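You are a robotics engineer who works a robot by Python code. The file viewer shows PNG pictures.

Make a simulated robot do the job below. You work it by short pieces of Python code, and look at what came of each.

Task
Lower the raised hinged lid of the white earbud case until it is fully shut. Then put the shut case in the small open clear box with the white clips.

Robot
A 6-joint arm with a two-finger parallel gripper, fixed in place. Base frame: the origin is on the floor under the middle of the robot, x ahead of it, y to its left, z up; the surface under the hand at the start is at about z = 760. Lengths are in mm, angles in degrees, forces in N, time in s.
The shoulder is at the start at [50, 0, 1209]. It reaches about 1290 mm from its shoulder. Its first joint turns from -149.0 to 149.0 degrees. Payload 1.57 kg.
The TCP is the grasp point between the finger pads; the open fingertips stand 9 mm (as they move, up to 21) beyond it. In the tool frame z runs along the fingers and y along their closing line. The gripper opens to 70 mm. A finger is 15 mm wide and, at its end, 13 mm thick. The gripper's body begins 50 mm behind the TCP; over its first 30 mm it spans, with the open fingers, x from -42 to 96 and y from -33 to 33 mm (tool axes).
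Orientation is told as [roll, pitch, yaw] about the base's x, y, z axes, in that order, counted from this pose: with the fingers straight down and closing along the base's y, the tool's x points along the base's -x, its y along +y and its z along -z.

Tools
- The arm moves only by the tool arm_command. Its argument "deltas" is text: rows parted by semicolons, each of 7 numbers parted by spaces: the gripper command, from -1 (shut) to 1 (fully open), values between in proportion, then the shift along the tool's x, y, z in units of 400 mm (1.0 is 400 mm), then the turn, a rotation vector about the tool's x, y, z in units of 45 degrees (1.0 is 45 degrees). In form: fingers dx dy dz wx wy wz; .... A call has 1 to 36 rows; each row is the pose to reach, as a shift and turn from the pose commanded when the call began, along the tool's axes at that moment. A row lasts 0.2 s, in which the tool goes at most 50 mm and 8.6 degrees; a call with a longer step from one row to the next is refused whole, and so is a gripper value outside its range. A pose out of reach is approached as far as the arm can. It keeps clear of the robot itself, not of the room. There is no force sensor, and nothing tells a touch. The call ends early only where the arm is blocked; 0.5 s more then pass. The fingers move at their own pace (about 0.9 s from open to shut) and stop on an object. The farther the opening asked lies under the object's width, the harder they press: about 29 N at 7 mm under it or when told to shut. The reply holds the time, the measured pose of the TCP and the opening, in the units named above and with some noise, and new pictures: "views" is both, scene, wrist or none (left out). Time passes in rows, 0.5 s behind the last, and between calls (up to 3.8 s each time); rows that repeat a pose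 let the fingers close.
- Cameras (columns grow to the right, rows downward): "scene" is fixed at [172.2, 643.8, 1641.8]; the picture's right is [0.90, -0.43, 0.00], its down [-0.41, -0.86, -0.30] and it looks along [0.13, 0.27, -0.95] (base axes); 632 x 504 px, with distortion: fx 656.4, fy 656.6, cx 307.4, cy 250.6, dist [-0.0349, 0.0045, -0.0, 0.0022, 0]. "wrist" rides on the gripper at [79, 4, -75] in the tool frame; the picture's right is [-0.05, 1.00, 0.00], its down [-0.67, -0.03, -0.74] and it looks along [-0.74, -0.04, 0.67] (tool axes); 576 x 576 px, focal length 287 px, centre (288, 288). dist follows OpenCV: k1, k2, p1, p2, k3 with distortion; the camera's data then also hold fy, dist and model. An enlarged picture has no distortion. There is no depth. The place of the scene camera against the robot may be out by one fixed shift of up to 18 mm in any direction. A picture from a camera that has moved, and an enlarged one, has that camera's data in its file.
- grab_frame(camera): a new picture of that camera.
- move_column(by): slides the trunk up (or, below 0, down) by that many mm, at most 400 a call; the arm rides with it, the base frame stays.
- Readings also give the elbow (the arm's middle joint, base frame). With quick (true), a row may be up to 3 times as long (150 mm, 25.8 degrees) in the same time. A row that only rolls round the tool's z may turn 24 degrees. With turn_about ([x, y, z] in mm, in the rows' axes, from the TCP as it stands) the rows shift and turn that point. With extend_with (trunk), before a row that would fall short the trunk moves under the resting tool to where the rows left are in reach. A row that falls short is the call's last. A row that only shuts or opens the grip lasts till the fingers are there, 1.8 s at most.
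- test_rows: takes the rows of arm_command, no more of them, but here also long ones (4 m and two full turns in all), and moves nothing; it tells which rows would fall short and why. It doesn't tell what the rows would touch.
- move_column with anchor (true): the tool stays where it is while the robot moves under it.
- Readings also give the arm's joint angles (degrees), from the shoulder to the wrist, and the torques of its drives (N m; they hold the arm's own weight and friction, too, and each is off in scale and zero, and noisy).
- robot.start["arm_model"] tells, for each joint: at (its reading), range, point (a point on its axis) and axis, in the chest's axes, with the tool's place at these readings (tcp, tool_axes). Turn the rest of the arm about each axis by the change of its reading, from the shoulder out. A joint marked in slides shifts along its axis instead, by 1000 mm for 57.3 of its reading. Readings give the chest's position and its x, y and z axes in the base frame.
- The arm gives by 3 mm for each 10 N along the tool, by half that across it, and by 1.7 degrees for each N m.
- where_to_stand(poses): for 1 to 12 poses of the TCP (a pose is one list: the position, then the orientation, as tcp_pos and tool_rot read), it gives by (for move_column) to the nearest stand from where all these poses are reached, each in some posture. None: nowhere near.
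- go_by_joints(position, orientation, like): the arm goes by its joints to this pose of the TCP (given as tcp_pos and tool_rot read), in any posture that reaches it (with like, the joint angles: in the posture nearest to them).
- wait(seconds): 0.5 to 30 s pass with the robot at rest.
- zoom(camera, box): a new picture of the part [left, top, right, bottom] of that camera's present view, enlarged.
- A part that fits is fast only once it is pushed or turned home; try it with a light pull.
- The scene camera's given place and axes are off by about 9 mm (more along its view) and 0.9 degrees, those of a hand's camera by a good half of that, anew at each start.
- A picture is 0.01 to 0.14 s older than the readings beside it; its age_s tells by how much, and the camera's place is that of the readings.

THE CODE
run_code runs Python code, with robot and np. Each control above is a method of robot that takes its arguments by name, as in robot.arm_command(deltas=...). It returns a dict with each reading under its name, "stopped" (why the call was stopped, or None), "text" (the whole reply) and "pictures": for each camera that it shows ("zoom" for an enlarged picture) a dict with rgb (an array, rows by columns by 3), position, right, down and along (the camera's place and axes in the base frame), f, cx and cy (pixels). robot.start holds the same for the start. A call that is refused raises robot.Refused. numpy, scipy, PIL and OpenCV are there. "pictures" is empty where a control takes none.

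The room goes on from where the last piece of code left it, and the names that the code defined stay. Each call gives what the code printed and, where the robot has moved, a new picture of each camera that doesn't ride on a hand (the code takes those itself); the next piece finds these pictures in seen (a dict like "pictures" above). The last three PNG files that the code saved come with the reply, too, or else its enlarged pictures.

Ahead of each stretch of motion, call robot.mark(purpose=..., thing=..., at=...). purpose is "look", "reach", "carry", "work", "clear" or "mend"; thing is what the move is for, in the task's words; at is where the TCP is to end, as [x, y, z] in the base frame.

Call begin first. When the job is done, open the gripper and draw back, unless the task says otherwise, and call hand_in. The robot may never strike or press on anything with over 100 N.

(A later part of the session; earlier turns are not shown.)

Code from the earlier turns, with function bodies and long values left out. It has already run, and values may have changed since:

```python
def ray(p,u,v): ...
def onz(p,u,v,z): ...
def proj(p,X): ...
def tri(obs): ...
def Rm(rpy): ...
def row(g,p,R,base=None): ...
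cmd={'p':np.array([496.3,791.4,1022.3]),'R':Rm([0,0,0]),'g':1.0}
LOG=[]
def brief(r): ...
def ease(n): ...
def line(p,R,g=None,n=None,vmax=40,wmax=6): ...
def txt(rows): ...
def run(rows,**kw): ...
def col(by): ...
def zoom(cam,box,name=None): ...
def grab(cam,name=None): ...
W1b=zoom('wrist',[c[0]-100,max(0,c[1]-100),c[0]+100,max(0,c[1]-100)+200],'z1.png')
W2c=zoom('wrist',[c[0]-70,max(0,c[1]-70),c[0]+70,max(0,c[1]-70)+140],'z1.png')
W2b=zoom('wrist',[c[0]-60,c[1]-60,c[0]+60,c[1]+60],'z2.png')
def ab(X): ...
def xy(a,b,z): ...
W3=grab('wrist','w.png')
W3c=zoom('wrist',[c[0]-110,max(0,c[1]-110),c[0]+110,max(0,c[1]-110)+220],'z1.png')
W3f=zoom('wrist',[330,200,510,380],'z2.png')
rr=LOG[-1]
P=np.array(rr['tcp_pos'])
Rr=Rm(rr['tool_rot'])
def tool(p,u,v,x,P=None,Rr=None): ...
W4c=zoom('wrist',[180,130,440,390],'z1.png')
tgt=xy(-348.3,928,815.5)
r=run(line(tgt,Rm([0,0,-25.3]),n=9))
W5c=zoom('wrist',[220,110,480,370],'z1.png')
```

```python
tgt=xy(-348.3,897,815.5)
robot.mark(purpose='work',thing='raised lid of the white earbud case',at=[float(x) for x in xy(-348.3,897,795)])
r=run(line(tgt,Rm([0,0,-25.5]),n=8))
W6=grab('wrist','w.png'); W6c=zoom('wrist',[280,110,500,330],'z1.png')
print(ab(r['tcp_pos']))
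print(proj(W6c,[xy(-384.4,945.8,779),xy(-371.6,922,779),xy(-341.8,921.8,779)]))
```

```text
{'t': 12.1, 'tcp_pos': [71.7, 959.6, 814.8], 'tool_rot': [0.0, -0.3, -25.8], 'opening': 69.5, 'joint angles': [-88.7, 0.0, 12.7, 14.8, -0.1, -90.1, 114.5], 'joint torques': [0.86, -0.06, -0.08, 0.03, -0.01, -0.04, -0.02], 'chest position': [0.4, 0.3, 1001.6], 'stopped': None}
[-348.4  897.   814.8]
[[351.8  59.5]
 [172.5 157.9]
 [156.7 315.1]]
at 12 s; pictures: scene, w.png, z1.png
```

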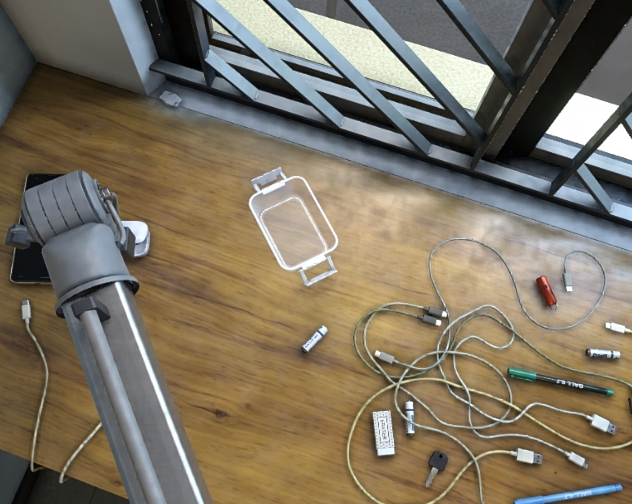

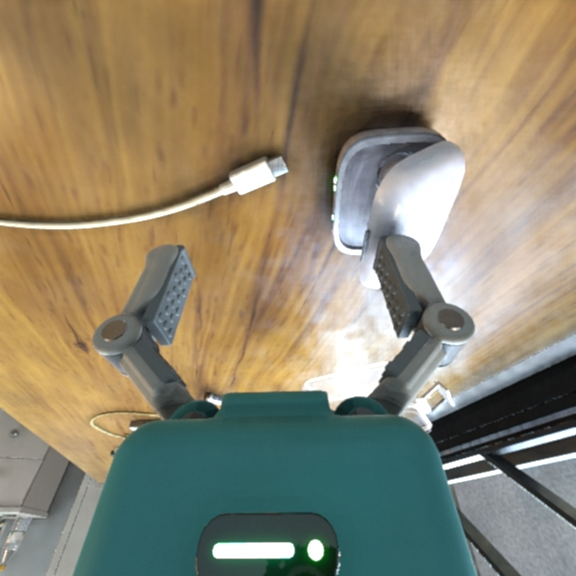

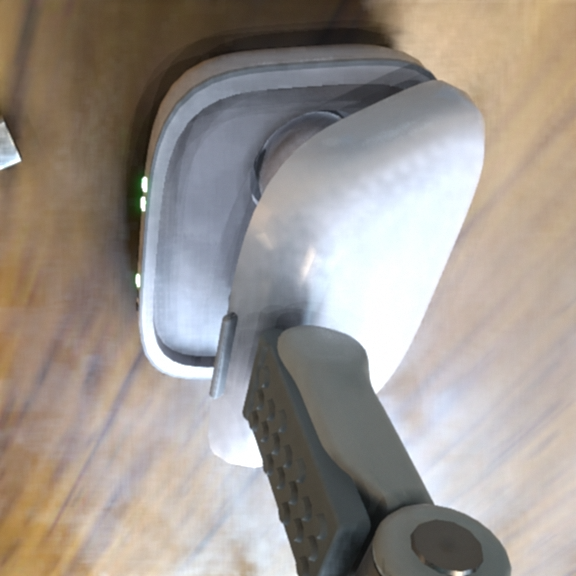

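```python
r=col(-16)
W7=grab('wrist','w.png'); W7c=zoom('wrist',[310,130,490,310],'z1.png')
print(ab(r['tcp_pos']))
S7=zoom('scene',[85,195,175,275],'z2.png')
```

```text
{'t': 12.9, 'tcp_pos': [72.3, 959.4, 799.5], 'tool_rot': [0.0, -0.3, -25.8], 'opening': 69.5, 'joint angles': [-88.7, 0.0, 12.7, 14.8, -0.1, -90.1, 114.5], 'joint torques': [-0.16, -0.08, 0.05, 0.2, 0.03, 0.0, -0.01], 'chest position': [-0.3, 0.4, 984.9], 'stopped': None}
[-347.8  897.1  799.5]
at 13 s; pictures: scene, w.png, z1.png, z2.png
```

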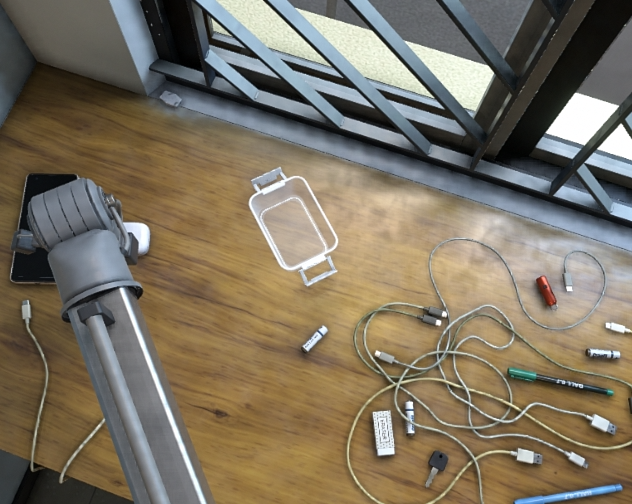

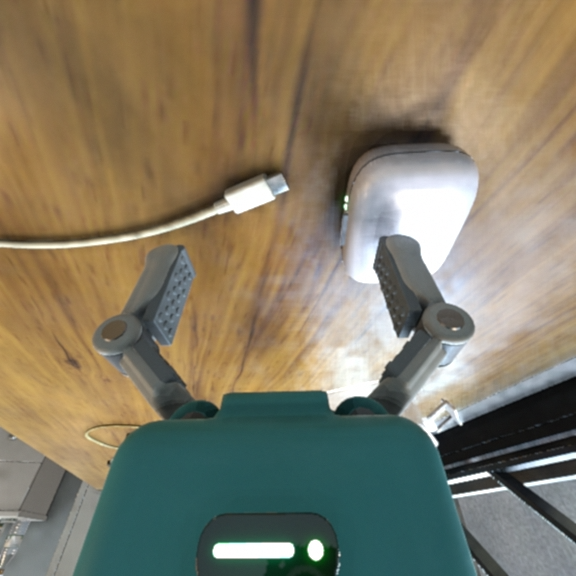

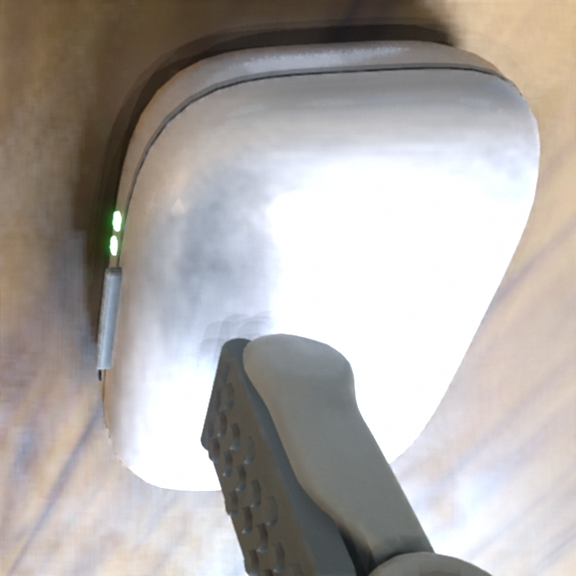

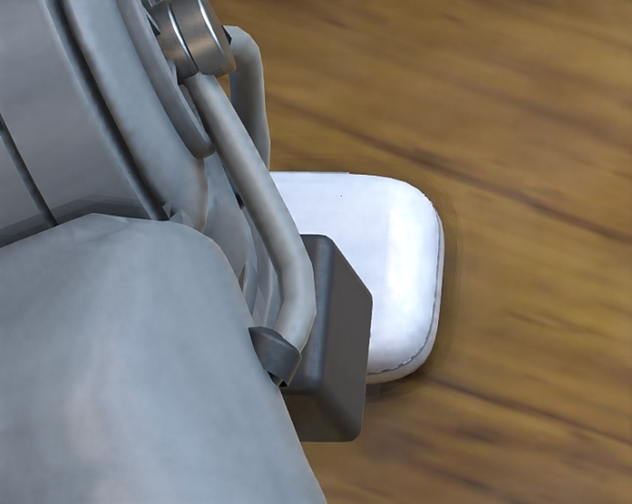

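```python
W7s=zoom('wrist',[335,125,431,221],'z1.png')
W7t=zoom('wrist',[330,190,426,286],'z2.png')
# seam points (left side) and tab
for z in (778,779,780):
    print(z,[ab(onz(W7c,u,v,z)) for u,v in [(470,67),(400,67),(330,70),(260,77),(135,180),(122,250)]])
for a in (-360.8,):
    o,d=ray(W7c,113,269);o=ab(o);d=ab(d);print('tabL',o+d*(a-o[0])/d[0])
o,d=ray(W7c,104,369);o=ab(o);d=ab(d);print('tabR',o+d*(-345.4-o[0])/d[0])
print('plug',ab(onz(W7,281,173,765.8)),ab(onz(W7,289,190,765.8)))
print('open rim side',[ab(onz(W4c,u,v,778.5)) for u,v in [(60,30),(110,26),(160,28)]], [ab(onz(W6c,u,v,778.5)) for u,v in [(260,70),(320,63),(380,61),(148,200),(141,290)]])
```

```text
778 [array([-382.2,  954.2,  778. ]), array([-382.7,  947. ,  778. ]), array([-382.8,  939.9,  778. ]), array([-382.5,  932.8,  778. ]), array([-371.7,  921.1,  778. ]), array([-362.6,  920.5,  778. ])]
779 [array([-382.7,  953.6,  779. ]), array([-383.1,  946.5,  779. ]), array([-383.2,  939.5,  779. ]), array([-382.9,  932.5,  779. ]), array([-372.2,  920.9,  779. ]), array([-363.3,  920.3,  779. ])]
780 [array([-383.1,  953.1,  780. ]), array([-383.6,  946. ,  780. ]), array([-383.7,  939.1,  780. ]), array([-383.4,  932.1,  780. ]), array([-372.8,  920.7,  780. ]), array([-363.9,  920.1,  780. ])]
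tabL [-360.8  919.4  779.2]
tabR [-345.4  919.5  779.5]
plug [-372.1  895.   765.8] [-364.7  897.7  765.8]
open rim side [array([-383. ,  937.9,  778.5]), array([-383.2,  946.5,  778.5]), array([-382.6,  954.8,  778.5])] [array([-383.6,  933.3,  778.5]), array([-384. ,  941.6,  778.5]), array([-383.8,  950. ,  778.5]), array([-364.5,  918.8,  778.5]), array([-347.1,  918.7,  778.5])]
at 13 s; pictures: z1.png, z2.png
```

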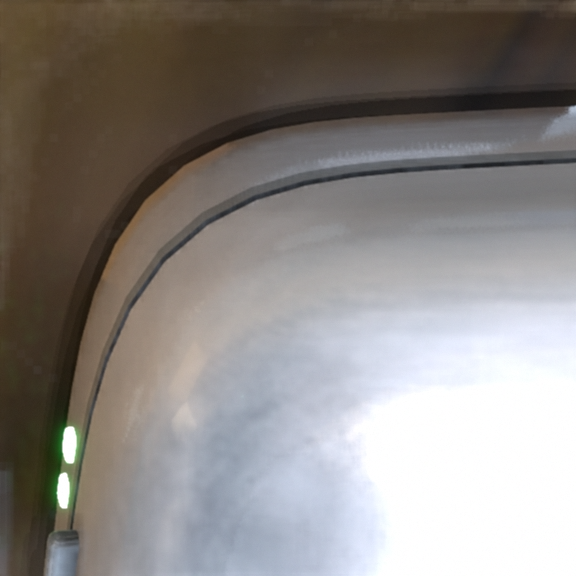

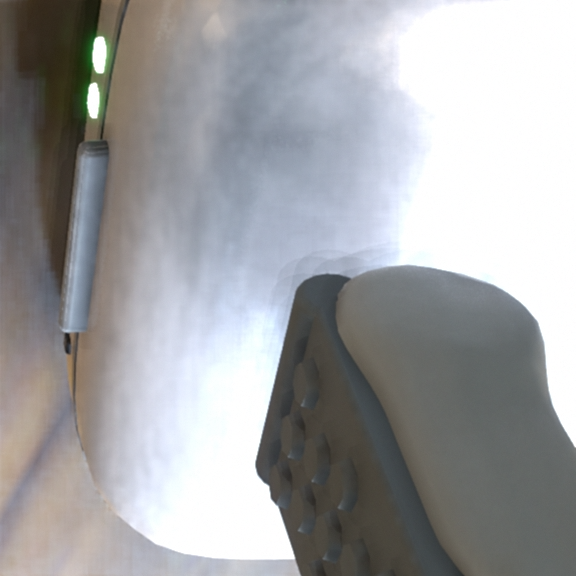

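```python
print('finger',[ab(onz(W7t,u,v,792)) for u,v in [(300,285),(257,468)]])
robot.mark(purpose='reach',thing='shut white earbud case',at=[float(x) for x in xy(-348.8,942.3,785)])
r=col(6)
cmd['p'][2]=805.5
r=run(line(xy(-348.8,942.3,805.5),Rm([0,0,-25.5]),n=4))
W8=grab('wrist','w.png'); W8c=zoom('wrist',[190,120,390,320],'z1.png')
print(ab(r['tcp_pos']))
```

```text
finger [array([-358.8,  930.4,  792. ]), array([-343.4,  930.2,  792. ])]
{'t': 13.6, 'tcp_pos': [70.7, 959.0, 806.3], 'tool_rot': [-0.1, -0.3, -25.8], 'opening': 69.5, 'joint angles': [-88.7, 0.0, 12.7, 14.8, -0.1, -90.1, 114.5], 'joint torques': [-0.01, -0.06, 0.11, 0.28, 0.02, 0.01, -0.01], 'chest position': [0.5, 0.4, 992.7], 'stopped': None}
{'t': 14.7, 'tcp_pos': [90.9, 1001.2, 804.9], 'tool_rot': [-0.1, -0.3, -25.8], 'opening': 69.5, 'joint angles': [-87.7, 0.0, 14.0, 16.0, -0.1, -90.2, 113.5], 'joint torques': [0.52, -0.04, -0.37, -0.35, -0.03, 0.08, -0.04], 'chest position': [0.5, 0.5, 992.4], 'stopped': None}
[-349.   942.8  804.9]
at 15 s; pictures: scene, w.png, z1.png
```

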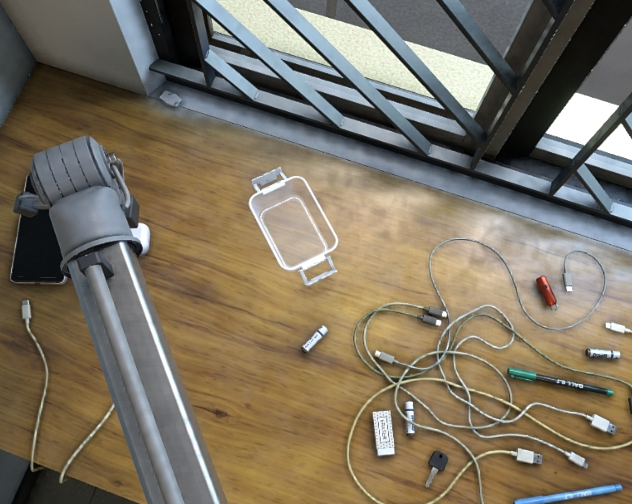

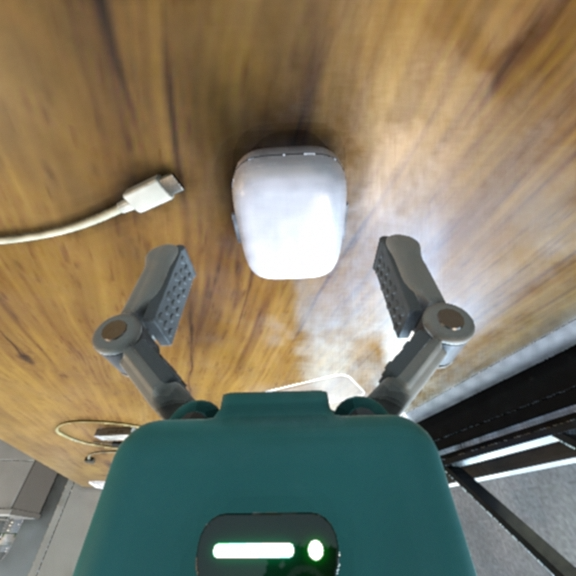

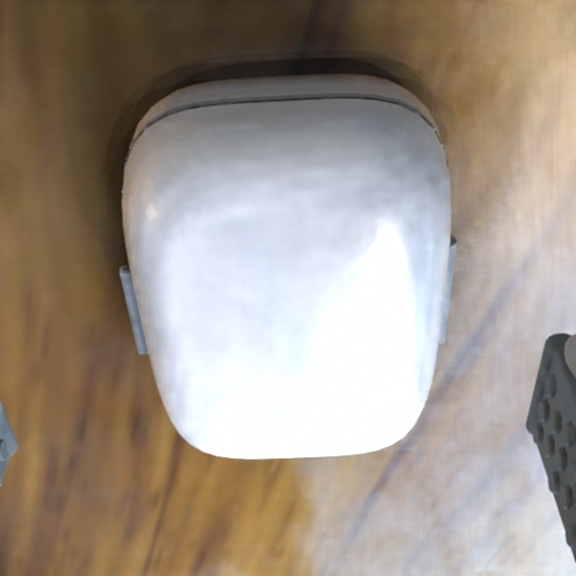

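```python
print([ab(onz(W8c,u,v,779)) for u,v in [(120,268),(139,354),(456,240),(445,343),(280,99)]])
r=col(-20.5)
g=-1+2*37/70
r=run([(g,cmd['p'],cmd['R'])])
W9=grab('wrist','w.png'); W9c=zoom('wrist',[170,150,410,390],'z1.png')
print(ab(r['tcp_pos']))
```

```text
[array([-361.4,  920. ,  779. ]), array([-345.7,  919.8,  779. ]), array([-363.2,  967.4,  779. ]), array([-345.2,  967.5,  779. ]), array([-383.9,  944.2,  779. ])]
{'t': 15.4, 'tcp_pos': [92.0, 1001.6, 784.5], 'tool_rot': [-0.1, -0.2, -25.8], 'opening': 69.5, 'joint angles': [-87.6, 0.0, 14.0, 16.0, -0.1, -90.1, 113.5], 'joint torques': [-0.4, -0.04, 0.06, 0.25, -0.06, -0.02, 0.01], 'chest position': [0.0, 0.4, 970.5], 'stopped': None}
{'t': 16.4, 'tcp_pos': [91.0, 1001.0, 785.7], 'tool_rot': [0.0, -0.3, -25.8], 'opening': 46.8, 'joint angles': [-87.7, 0.0, 14.0, 16.0, -0.1, -90.1, 113.5], 'joint torques': [0.05, -0.04, -0.41, -0.37, 0.03, -0.12, 0.0], 'chest position': [0.0, 0.1, 971.0], 'stopped': None}
[-348.8  942.7  785.7]
at 16 s; pictures: scene, w.png, z1.png
```

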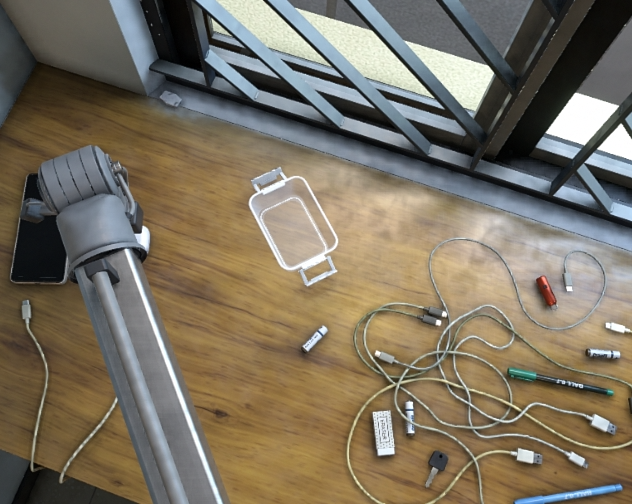

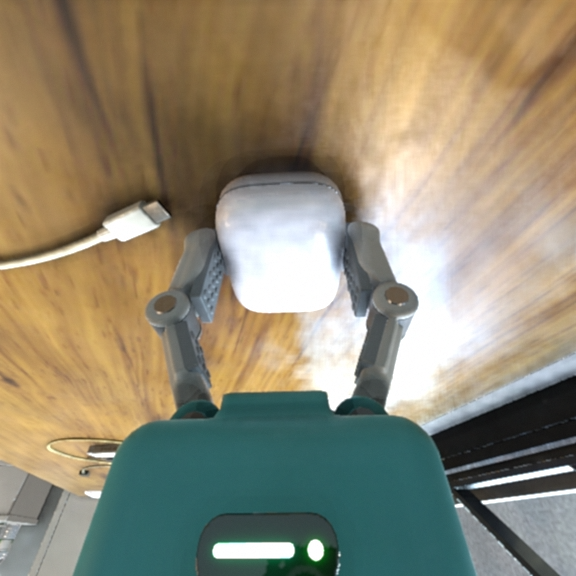

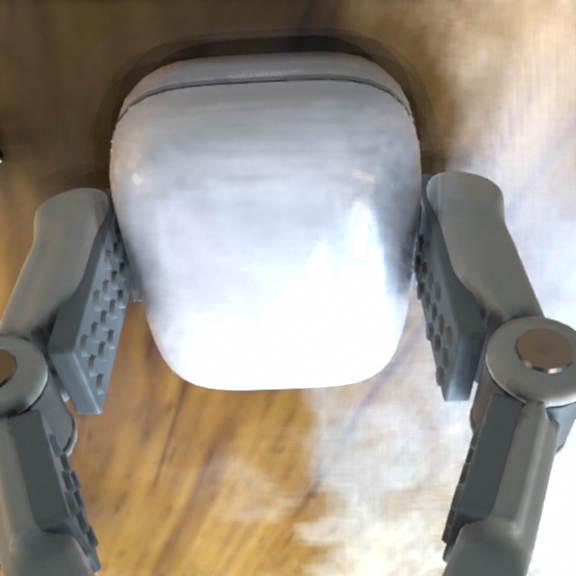

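```python
robot.mark(purpose='carry',thing='shut white earbud case',at=[303,916,788])
r=col(72)
cmd['p'][2]=857.0
r=run(line([303.0,916.0,857.0],Rm([0,0,1.3]),n=11))
W10=grab('wrist','w.png'); W10c=zoom('wrist',[130,70,430,370],'z1.png')
```

```text
{'t': 17.8, 'tcp_pos': [92.1, 1001.0, 858.2], 'tool_rot': [-0.1, -0.3, -25.8], 'opening': 46.8, 'joint angles': [-87.6, 0.0, 14.0, 16.0, -0.1, -90.1, 113.5], 'joint torques': [-0.26, -0.06, -0.03, 0.24, 0.01, -0.04, -0.01], 'chest position': [-0.5, 0.0, 1043.7], 'stopped': None}
{'t': 20.5, 'tcp_pos': [303.4, 915.9, 856.7], 'tool_rot': [0.0, 0.2, 1.0], 'opening': 46.8, 'joint angles': [-74.6, 0.0, 12.5, 14.4, 0.1, -90.1, 73.6], 'joint torques': [-0.21, -0.05, 0.18, 0.32, -0.06, -0.03, 0.04], 'chest position': [-0.4, 0.1, 1043.7], 'stopped': None}
at 20 s; pictures: scene, w.png, z1.png
```

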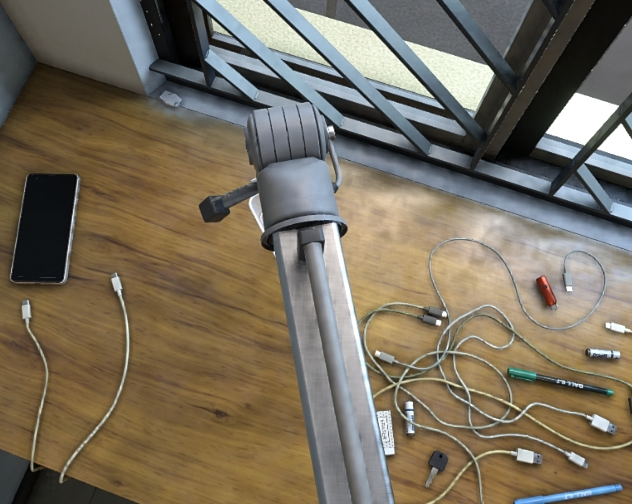

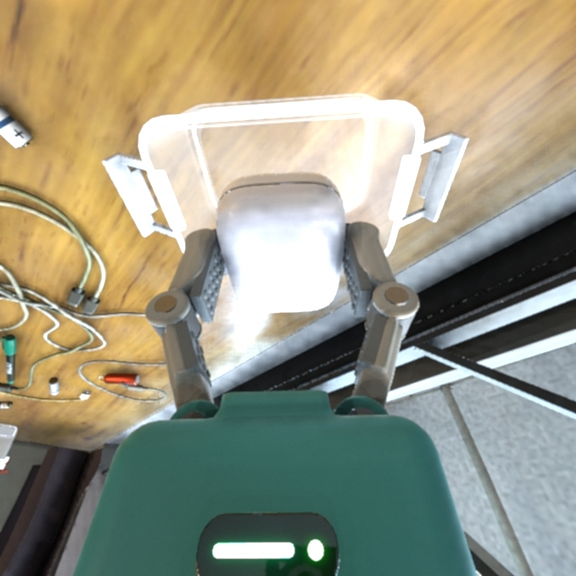

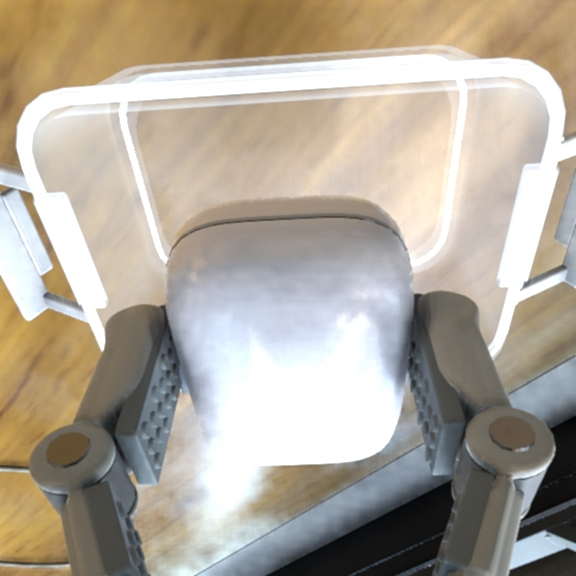

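```python
for n,a,b,c in [('lipS w',(119,354),(113,336),(66,192)),('lipS e',(162,435),(171,400),(108,304))]:
    print(n,tri([(W1b,*a),(W2b,*b),(W10c,*c)]))
for z in (806,810,814):
    print('rim W outer',z,[onz(W10c,u,v,z) for u,v in [(100,86),(480,59)]],'inner',[onz(W10c,u,v,z) for u,v in [(100,104),(480,77)]])
    print('  S/N outer',[onz(W10c,u,v,z) for u,v in [(19,160),(97,335),(564,125),(507,325)]],'inner',[onz(W10c,u,v,z) for u,v in [(33,160),(105,330),(549,125),(499,325)]])
print('ring',[onz(W10c,u,v,763) for u,v in [(125,130),(150,225),(461,110),(449,215),(160,74),(420,58),(420,261)]])
print('floor outer',[onz(W10c,u,v,763) for u,v in [(150,65),(420,47),(420,272)]])
# held case: seam z in tool frame = 778.3-785.2
rr=LOG[-1];P=np.array(rr['tcp_pos'])
zs=P[2]-6.7
print('seam',[onz(W10c,u,v,zs) for u,v in [(240,219),(290,216),(340,216)]],'sides',[onz(W10c,u,v,zs+1) for u,v in [(168,290),(414,280)]])
print('cam',W10['position'])
W10d=zoom('wrist',[90,80,270,260],'z1.png');W10e=zoom('wrist',[310,80,490,260],'z2.png')
```

```text
lipS w (array([286.7, 855.9, 794.9]), [np.float64(1.7992847858209629), np.float64(1.3541193167626442), np.float64(1.937753406240495)])
lipS e (array([318.5, 858.1, 799. ]), [np.float64(1.5583557404065351), np.float64(1.6767491844329556), np.float64(1.898076565573541)])
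rim W outer 806 [array([261.6, 874.8, 806. ]), array([259.6, 952.1, 806. ])] inner [array([265. , 873.8, 806. ]), array([262.8, 952.8, 806. ])]
  S/N outer [array([275.8, 851.8, 806. ]), array([326.6, 853.6, 806. ]), array([272.7, 972.8, 806. ]), array([327.2, 973.4, 806. ])] inner [array([275.9, 855. , 806. ]), array([324.8, 856.5, 806. ]), array([272.6, 969.6, 806. ]), array([327.1, 971.1, 806. ])]
rim W outer 810 [array([260.5, 876.2, 810. ]), array([258.5, 951.1, 810. ])] inner [array([263.7, 875.2, 810. ]), array([261.6, 951.7, 810. ])]
  S/N outer [array([274.2, 853.9, 810. ]), array([323.4, 855.6, 810. ]), array([271.2, 971.1, 810. ]), array([323.9, 971.7, 810. ])] inner [array([274.3, 857. , 810. ]), array([321.7, 858.4, 810. ]), array([271.1, 967.9, 810. ]), array([323.8, 969.5, 810. ])]
rim W outer 814 [array([259.3, 877.6, 814. ]), array([257.4, 950. , 814. ])] inner [array([262.4, 876.6, 814. ]), array([260.4, 950.6, 814. ])]
  S/N outer [array([272.6, 856. , 814. ]), array([320.2, 857.6, 814. ]), array([269.7, 969.4, 814. ]), array([320.7, 970. , 814. ])] inner [array([272.7, 859. , 814. ]), array([318.5, 860.4, 814. ]), array([269.6, 966.3, 814. ]), array([320.6, 967.8, 814. ])]
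ring [array([285.8, 863.9, 763. ]), array([315.6, 863.9, 763. ]), array([283.9, 960.8, 763. ]), array([315.6, 962.4, 763. ]), array([271.8, 877.4, 763. ]), array([270.6, 947.6, 763. ]), array([332.4, 955. , 763. ])]
floor outer [array([269.6, 875.2, 763. ]), array([268.1, 947.3, 763. ]), array([336.8, 955.6, 763. ])]
seam [array([268.5, 906.4, 850. ]), array([268.3, 914.4, 850. ]), array([268.6, 922.4, 850. ])] sides [array([280.8, 892.2, 851. ]), array([280.3, 935.4, 851. ])]
cam [224.6 918.2 933. ]
at 20 s; pictures: z1.png, z2.png
```

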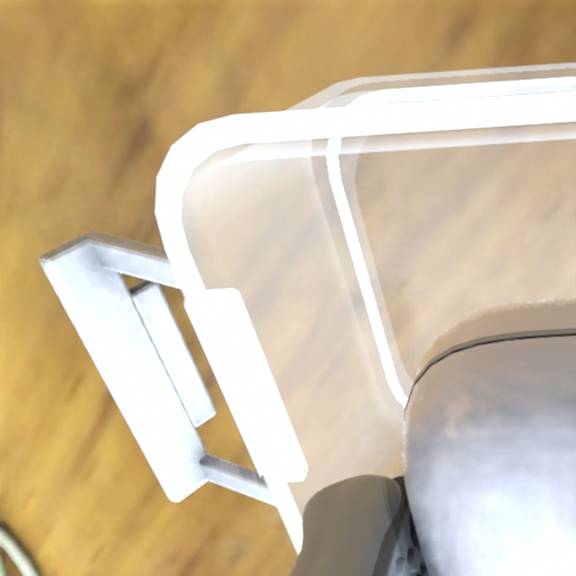

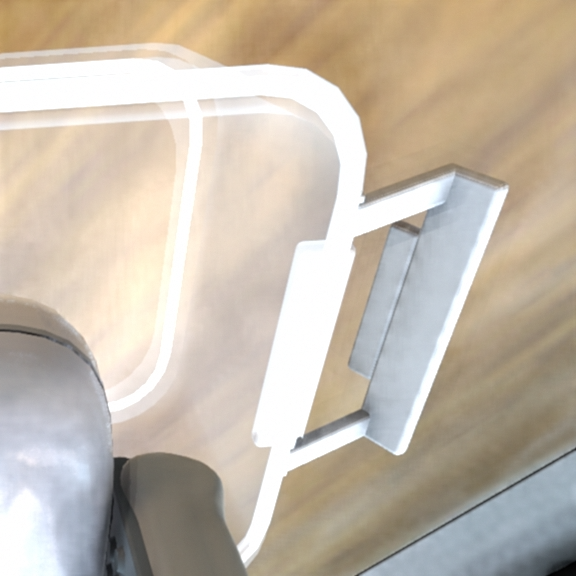

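```python
robot.mark(purpose='carry',thing='shut white earbud case',at=[306.3,915.3,787.5])
r=run(line([306.2,915.3,857.0],Rm([0,0,1.5]),n=2))
r=col(-59)
W11=grab('wrist','w.png'); W11c=zoom('wrist',[110,110,450,450],'z1.png')
```

```text
{'t': 21.1, 'tcp_pos': [306.1, 914.9, 858.2], 'tool_rot': [0.0, 0.2, 1.4], 'opening': 46.8, 'joint angles': [-74.3, 0.0, 12.5, 14.4, 0.1, -90.1, 72.9], 'joint torques': [0.24, -0.03, 0.24, 0.31, -0.04, 0.01, -0.05], 'chest position': [-0.4, 0.0, 1043.7], 'stopped': None}
{'t': 22.4, 'tcp_pos': [306.6, 914.6, 797.3], 'tool_rot': [-0.1, 0.1, 1.4], 'opening': 46.8, 'joint angles': [-74.4, 0.0, 12.5, 14.4, 0.1, -90.1, 72.9], 'joint torques': [0.22, -0.05, -0.15, 0.34, 0.02, 0.0, -0.02], 'chest position': [-0.4, 0.8, 984.6], 'stopped': None}
at 22 s; pictures: scene, w.png, z1.png
```

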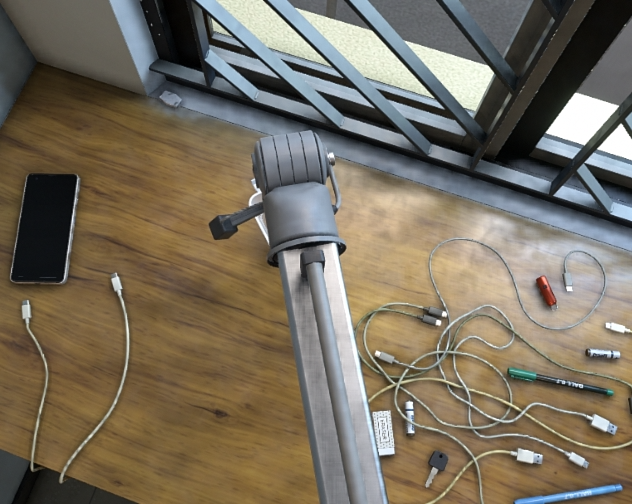

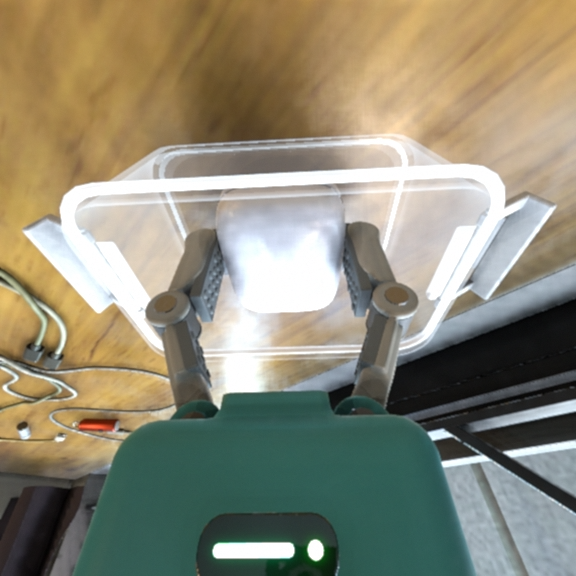

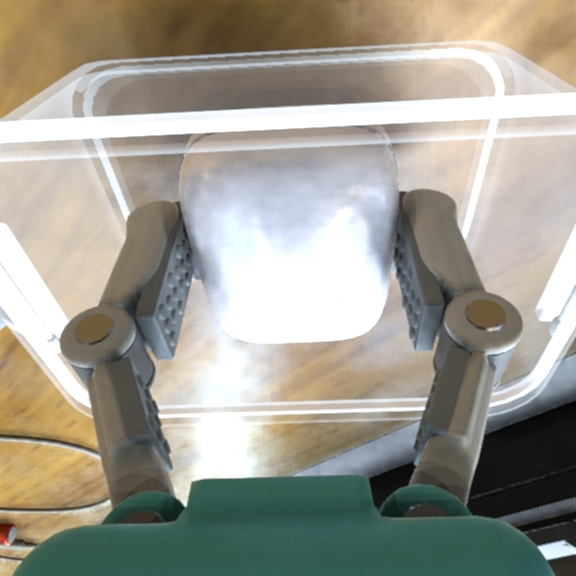

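```python
for z in (761.5,763): print('floor W outer',z,[onz(W11c,u,v,z) for u,v in [(130,59),(450,43)]],'ring',[onz(W11c,u,v,z) for u,v in [(150,67),(430,53),(106,160),(487,150)]])
for z in (807,810): print('rim W outer',z,[onz(W11c,u,v,z) for u,v in [(60,118),(520,95)]],'E',[onz(W11c,u,v,z) for u,v in [(200,420),(390,411),(200,406),(390,399)]])
P=np.array(LOG[-1]['tcp_pos']);print(P,W11['position'])
# case seam from in-hand picture, carried over to the present camera
pp=dict(W10c);pp.update(position=W11['position'],right=W11['right'],down=W11['down'],along=W11['along'])
print('seam',[onz(pp,u,v,W11['position'][2]-83) for u,v in [(240,219),(290,216),(340,216)]])
print('ring W tri',tri([(W10c,125,110),(W11c,88,105)]))
```

```text
floor W outer 761.5 [array([269.6, 876.9, 761.5]), array([268.3, 947.3, 761.5])] ring [array([271.5, 880.9, 761.5]), array([270.3, 943.3, 761.5]), array([294.6, 863.2, 761.5]), array([294.5, 961.9, 761.5])]
floor W outer 763 [array([269. , 877.4, 763. ]), array([267.7, 946.9, 763. ])] ring [array([270.9, 881.3, 763. ]), array([269.7, 943. , 763. ]), array([293.7, 863.9, 763. ]), array([293.6, 961.3, 763. ])]
rim W outer 807 [array([259.9, 880.4, 807. ]), array([258.4, 945.9, 807. ])] E [array([350., 884., 807.]), array([346.3, 937.1, 807. ]), array([342.2, 885.5, 807. ]), array([340. , 936.5, 807. ])]
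rim W outer 810 [array([258.4, 882. , 810. ]), array([257. , 944.6, 810. ])] E [array([344.4, 885.5, 810. ]), array([340.9, 936.2, 810. ]), array([337. , 886.9, 810. ]), array([334.8, 935.6, 810. ])]
[306.6 914.6 797.3] [226.3 916.5 873.8]
seam [array([270.5, 904.9, 790.8]), array([270.2, 912.9, 790.8]), array([270.4, 920.9, 790.8])]
ring W tri (array([280.3, 864.4, 761.8]), [np.float64(0.7905714864312103), np.float64(0.7905714864311065)])
at 22 s; pictures: none, as the robot has not moved
```

```python
r=col(-10.7)
W12=grab('wrist'); W12c=zoom('wrist',[110,110,450,450],'z1.png')
robot.mark(purpose='clear',thing='shut white earbud case',at=[306.3,915.0,900])
g=-1+2*57/70
r=run([(g,cmd['p'],cmd['R'])])
W13=grab('wrist','w.png'); W13c=zoom('wrist',[110,110,450,450],'z2.png')
```

```text
{'t': 23.1, 'tcp_pos': [306.5, 916.0, 788.0], 'tool_rot': [0.1, 0.1, 1.4], 'opening': 46.8, 'joint angles': [-74.3, 0.0, 12.5, 14.4, 0.1, -90.0, 72.9], 'joint torques': [-0.1, -0.05, -1.45, -1.47, -0.03, -0.2, 0.0], 'chest position': [0.0, -0.6, 972.0], 'stopped': None}
{'t': 23.7, 'tcp_pos': [305.2, 913.3, 786.3], 'tool_rot': [0.1, 0.1, 1.4], 'opening': 57.1, 'joint angles': [-74.4, 0.0, 12.5, 14.4, 0.2, -89.9, 72.9], 'joint torques': [-0.28, -0.08, -0.09, 0.04, 0.0, -0.03, -0.01], 'chest position': [-0.4, 0.3, 972.2], 'stopped': None}
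at 24 s; pictures: scene, z1.png, w.png, z2.png
```

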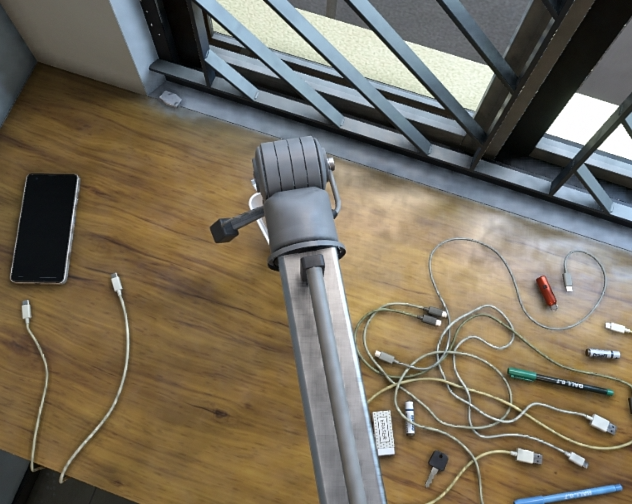

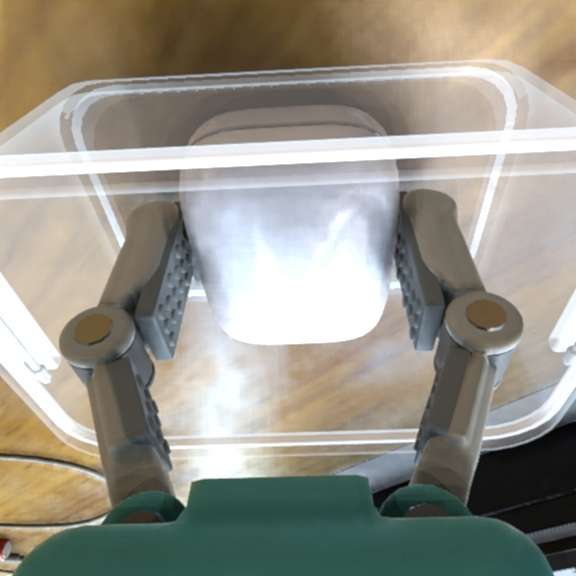

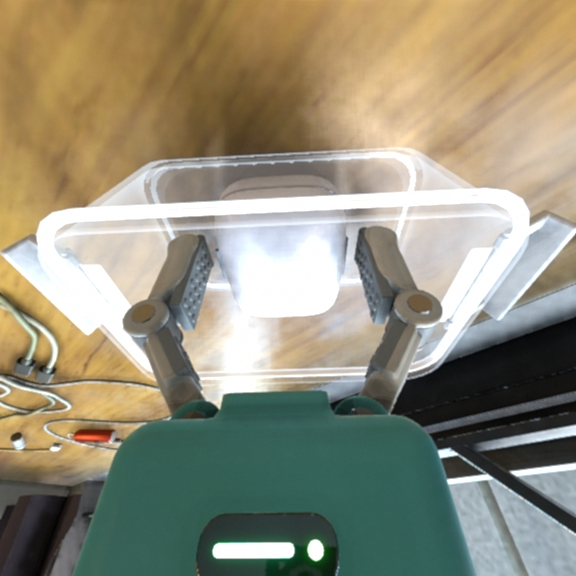

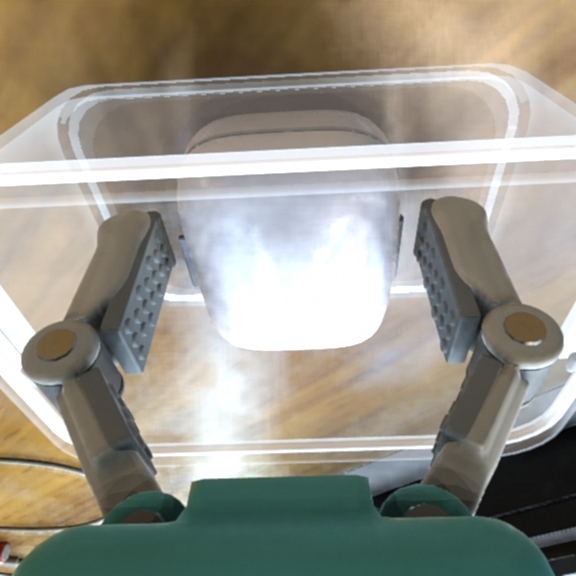

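```python
robot.mark(purpose='clear',thing='shut white earbud case',at=[306.0,915.0,927])
r=col(140)
W14=grab('wrist','w.png')
c=proj(W14,[302,913,780])[0]
W14c=zoom('wrist',[c[0]-130,max(0,c[1]-110),c[0]+130,max(0,c[1]-110)+260],'z1.png')
c=proj(W14,[285,913,780])[0]
W14d=zoom('wrist',[c[0]-50,c[1]-40,c[0]+50,c[1]+60],'z2.png')
```

```text
{'t': 25.8, 'tcp_pos': [305.5, 914.7, 926.6], 'tool_rot': [0.1, 0.1, 1.4], 'opening': 57.1, 'joint angles': [-74.3, 0.0, 12.5, 14.4, 0.1, -89.9, 72.9], 'joint torques': [0.29, -0.06, 0.01, 0.08, 0.02, -0.03, -0.01], 'chest position': [0.5, -1.0, 1113.8], 'stopped': None}
at 26 s; pictures: scene, w.png, z1.png, z2.png
```

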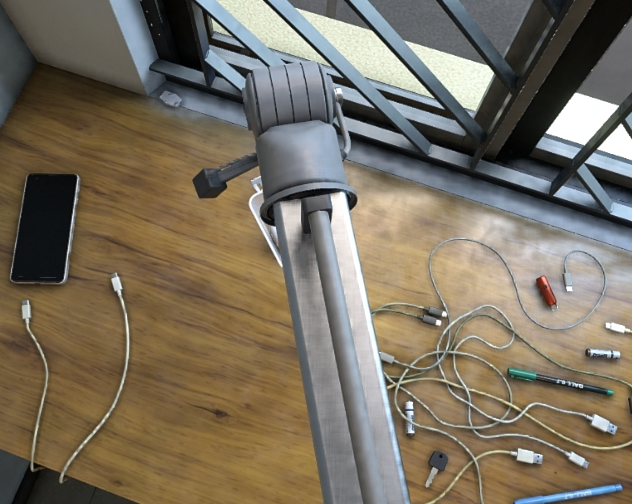

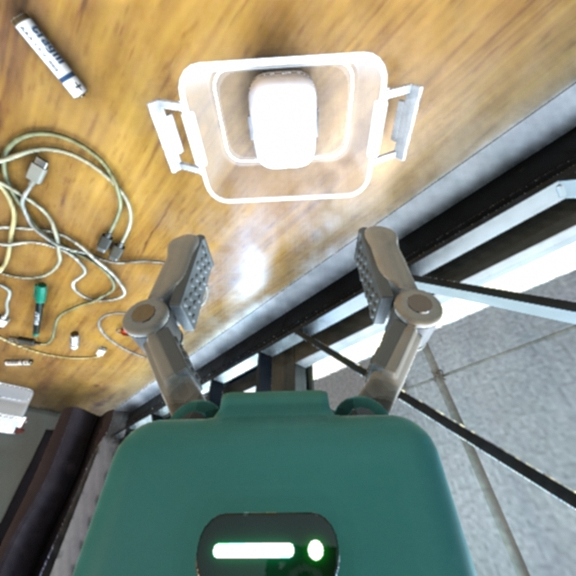

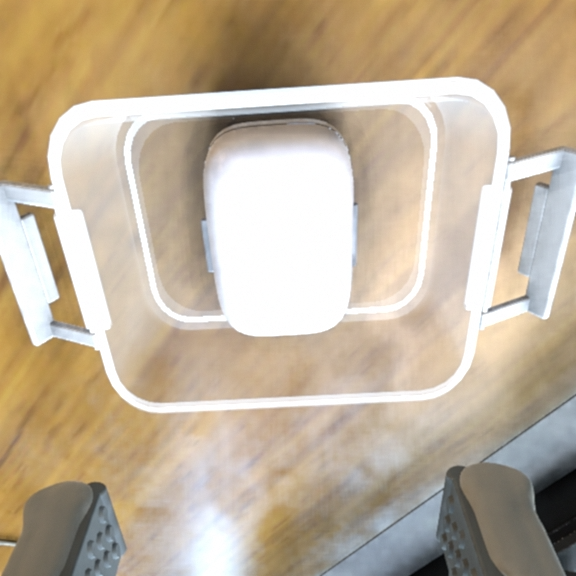

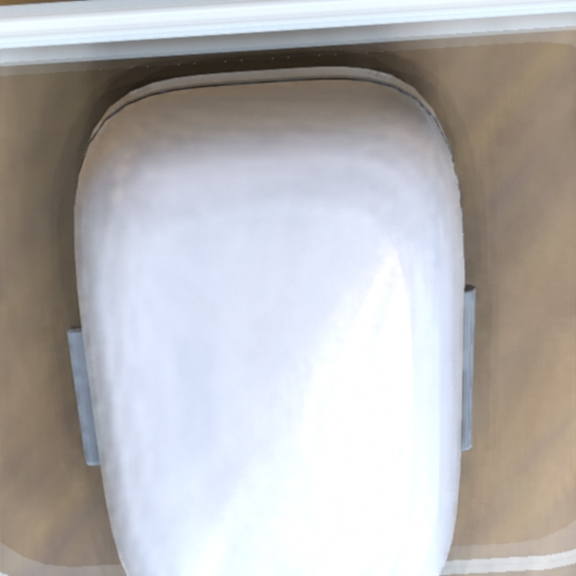

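Request:
hand_in()

```text
Handed in.
```

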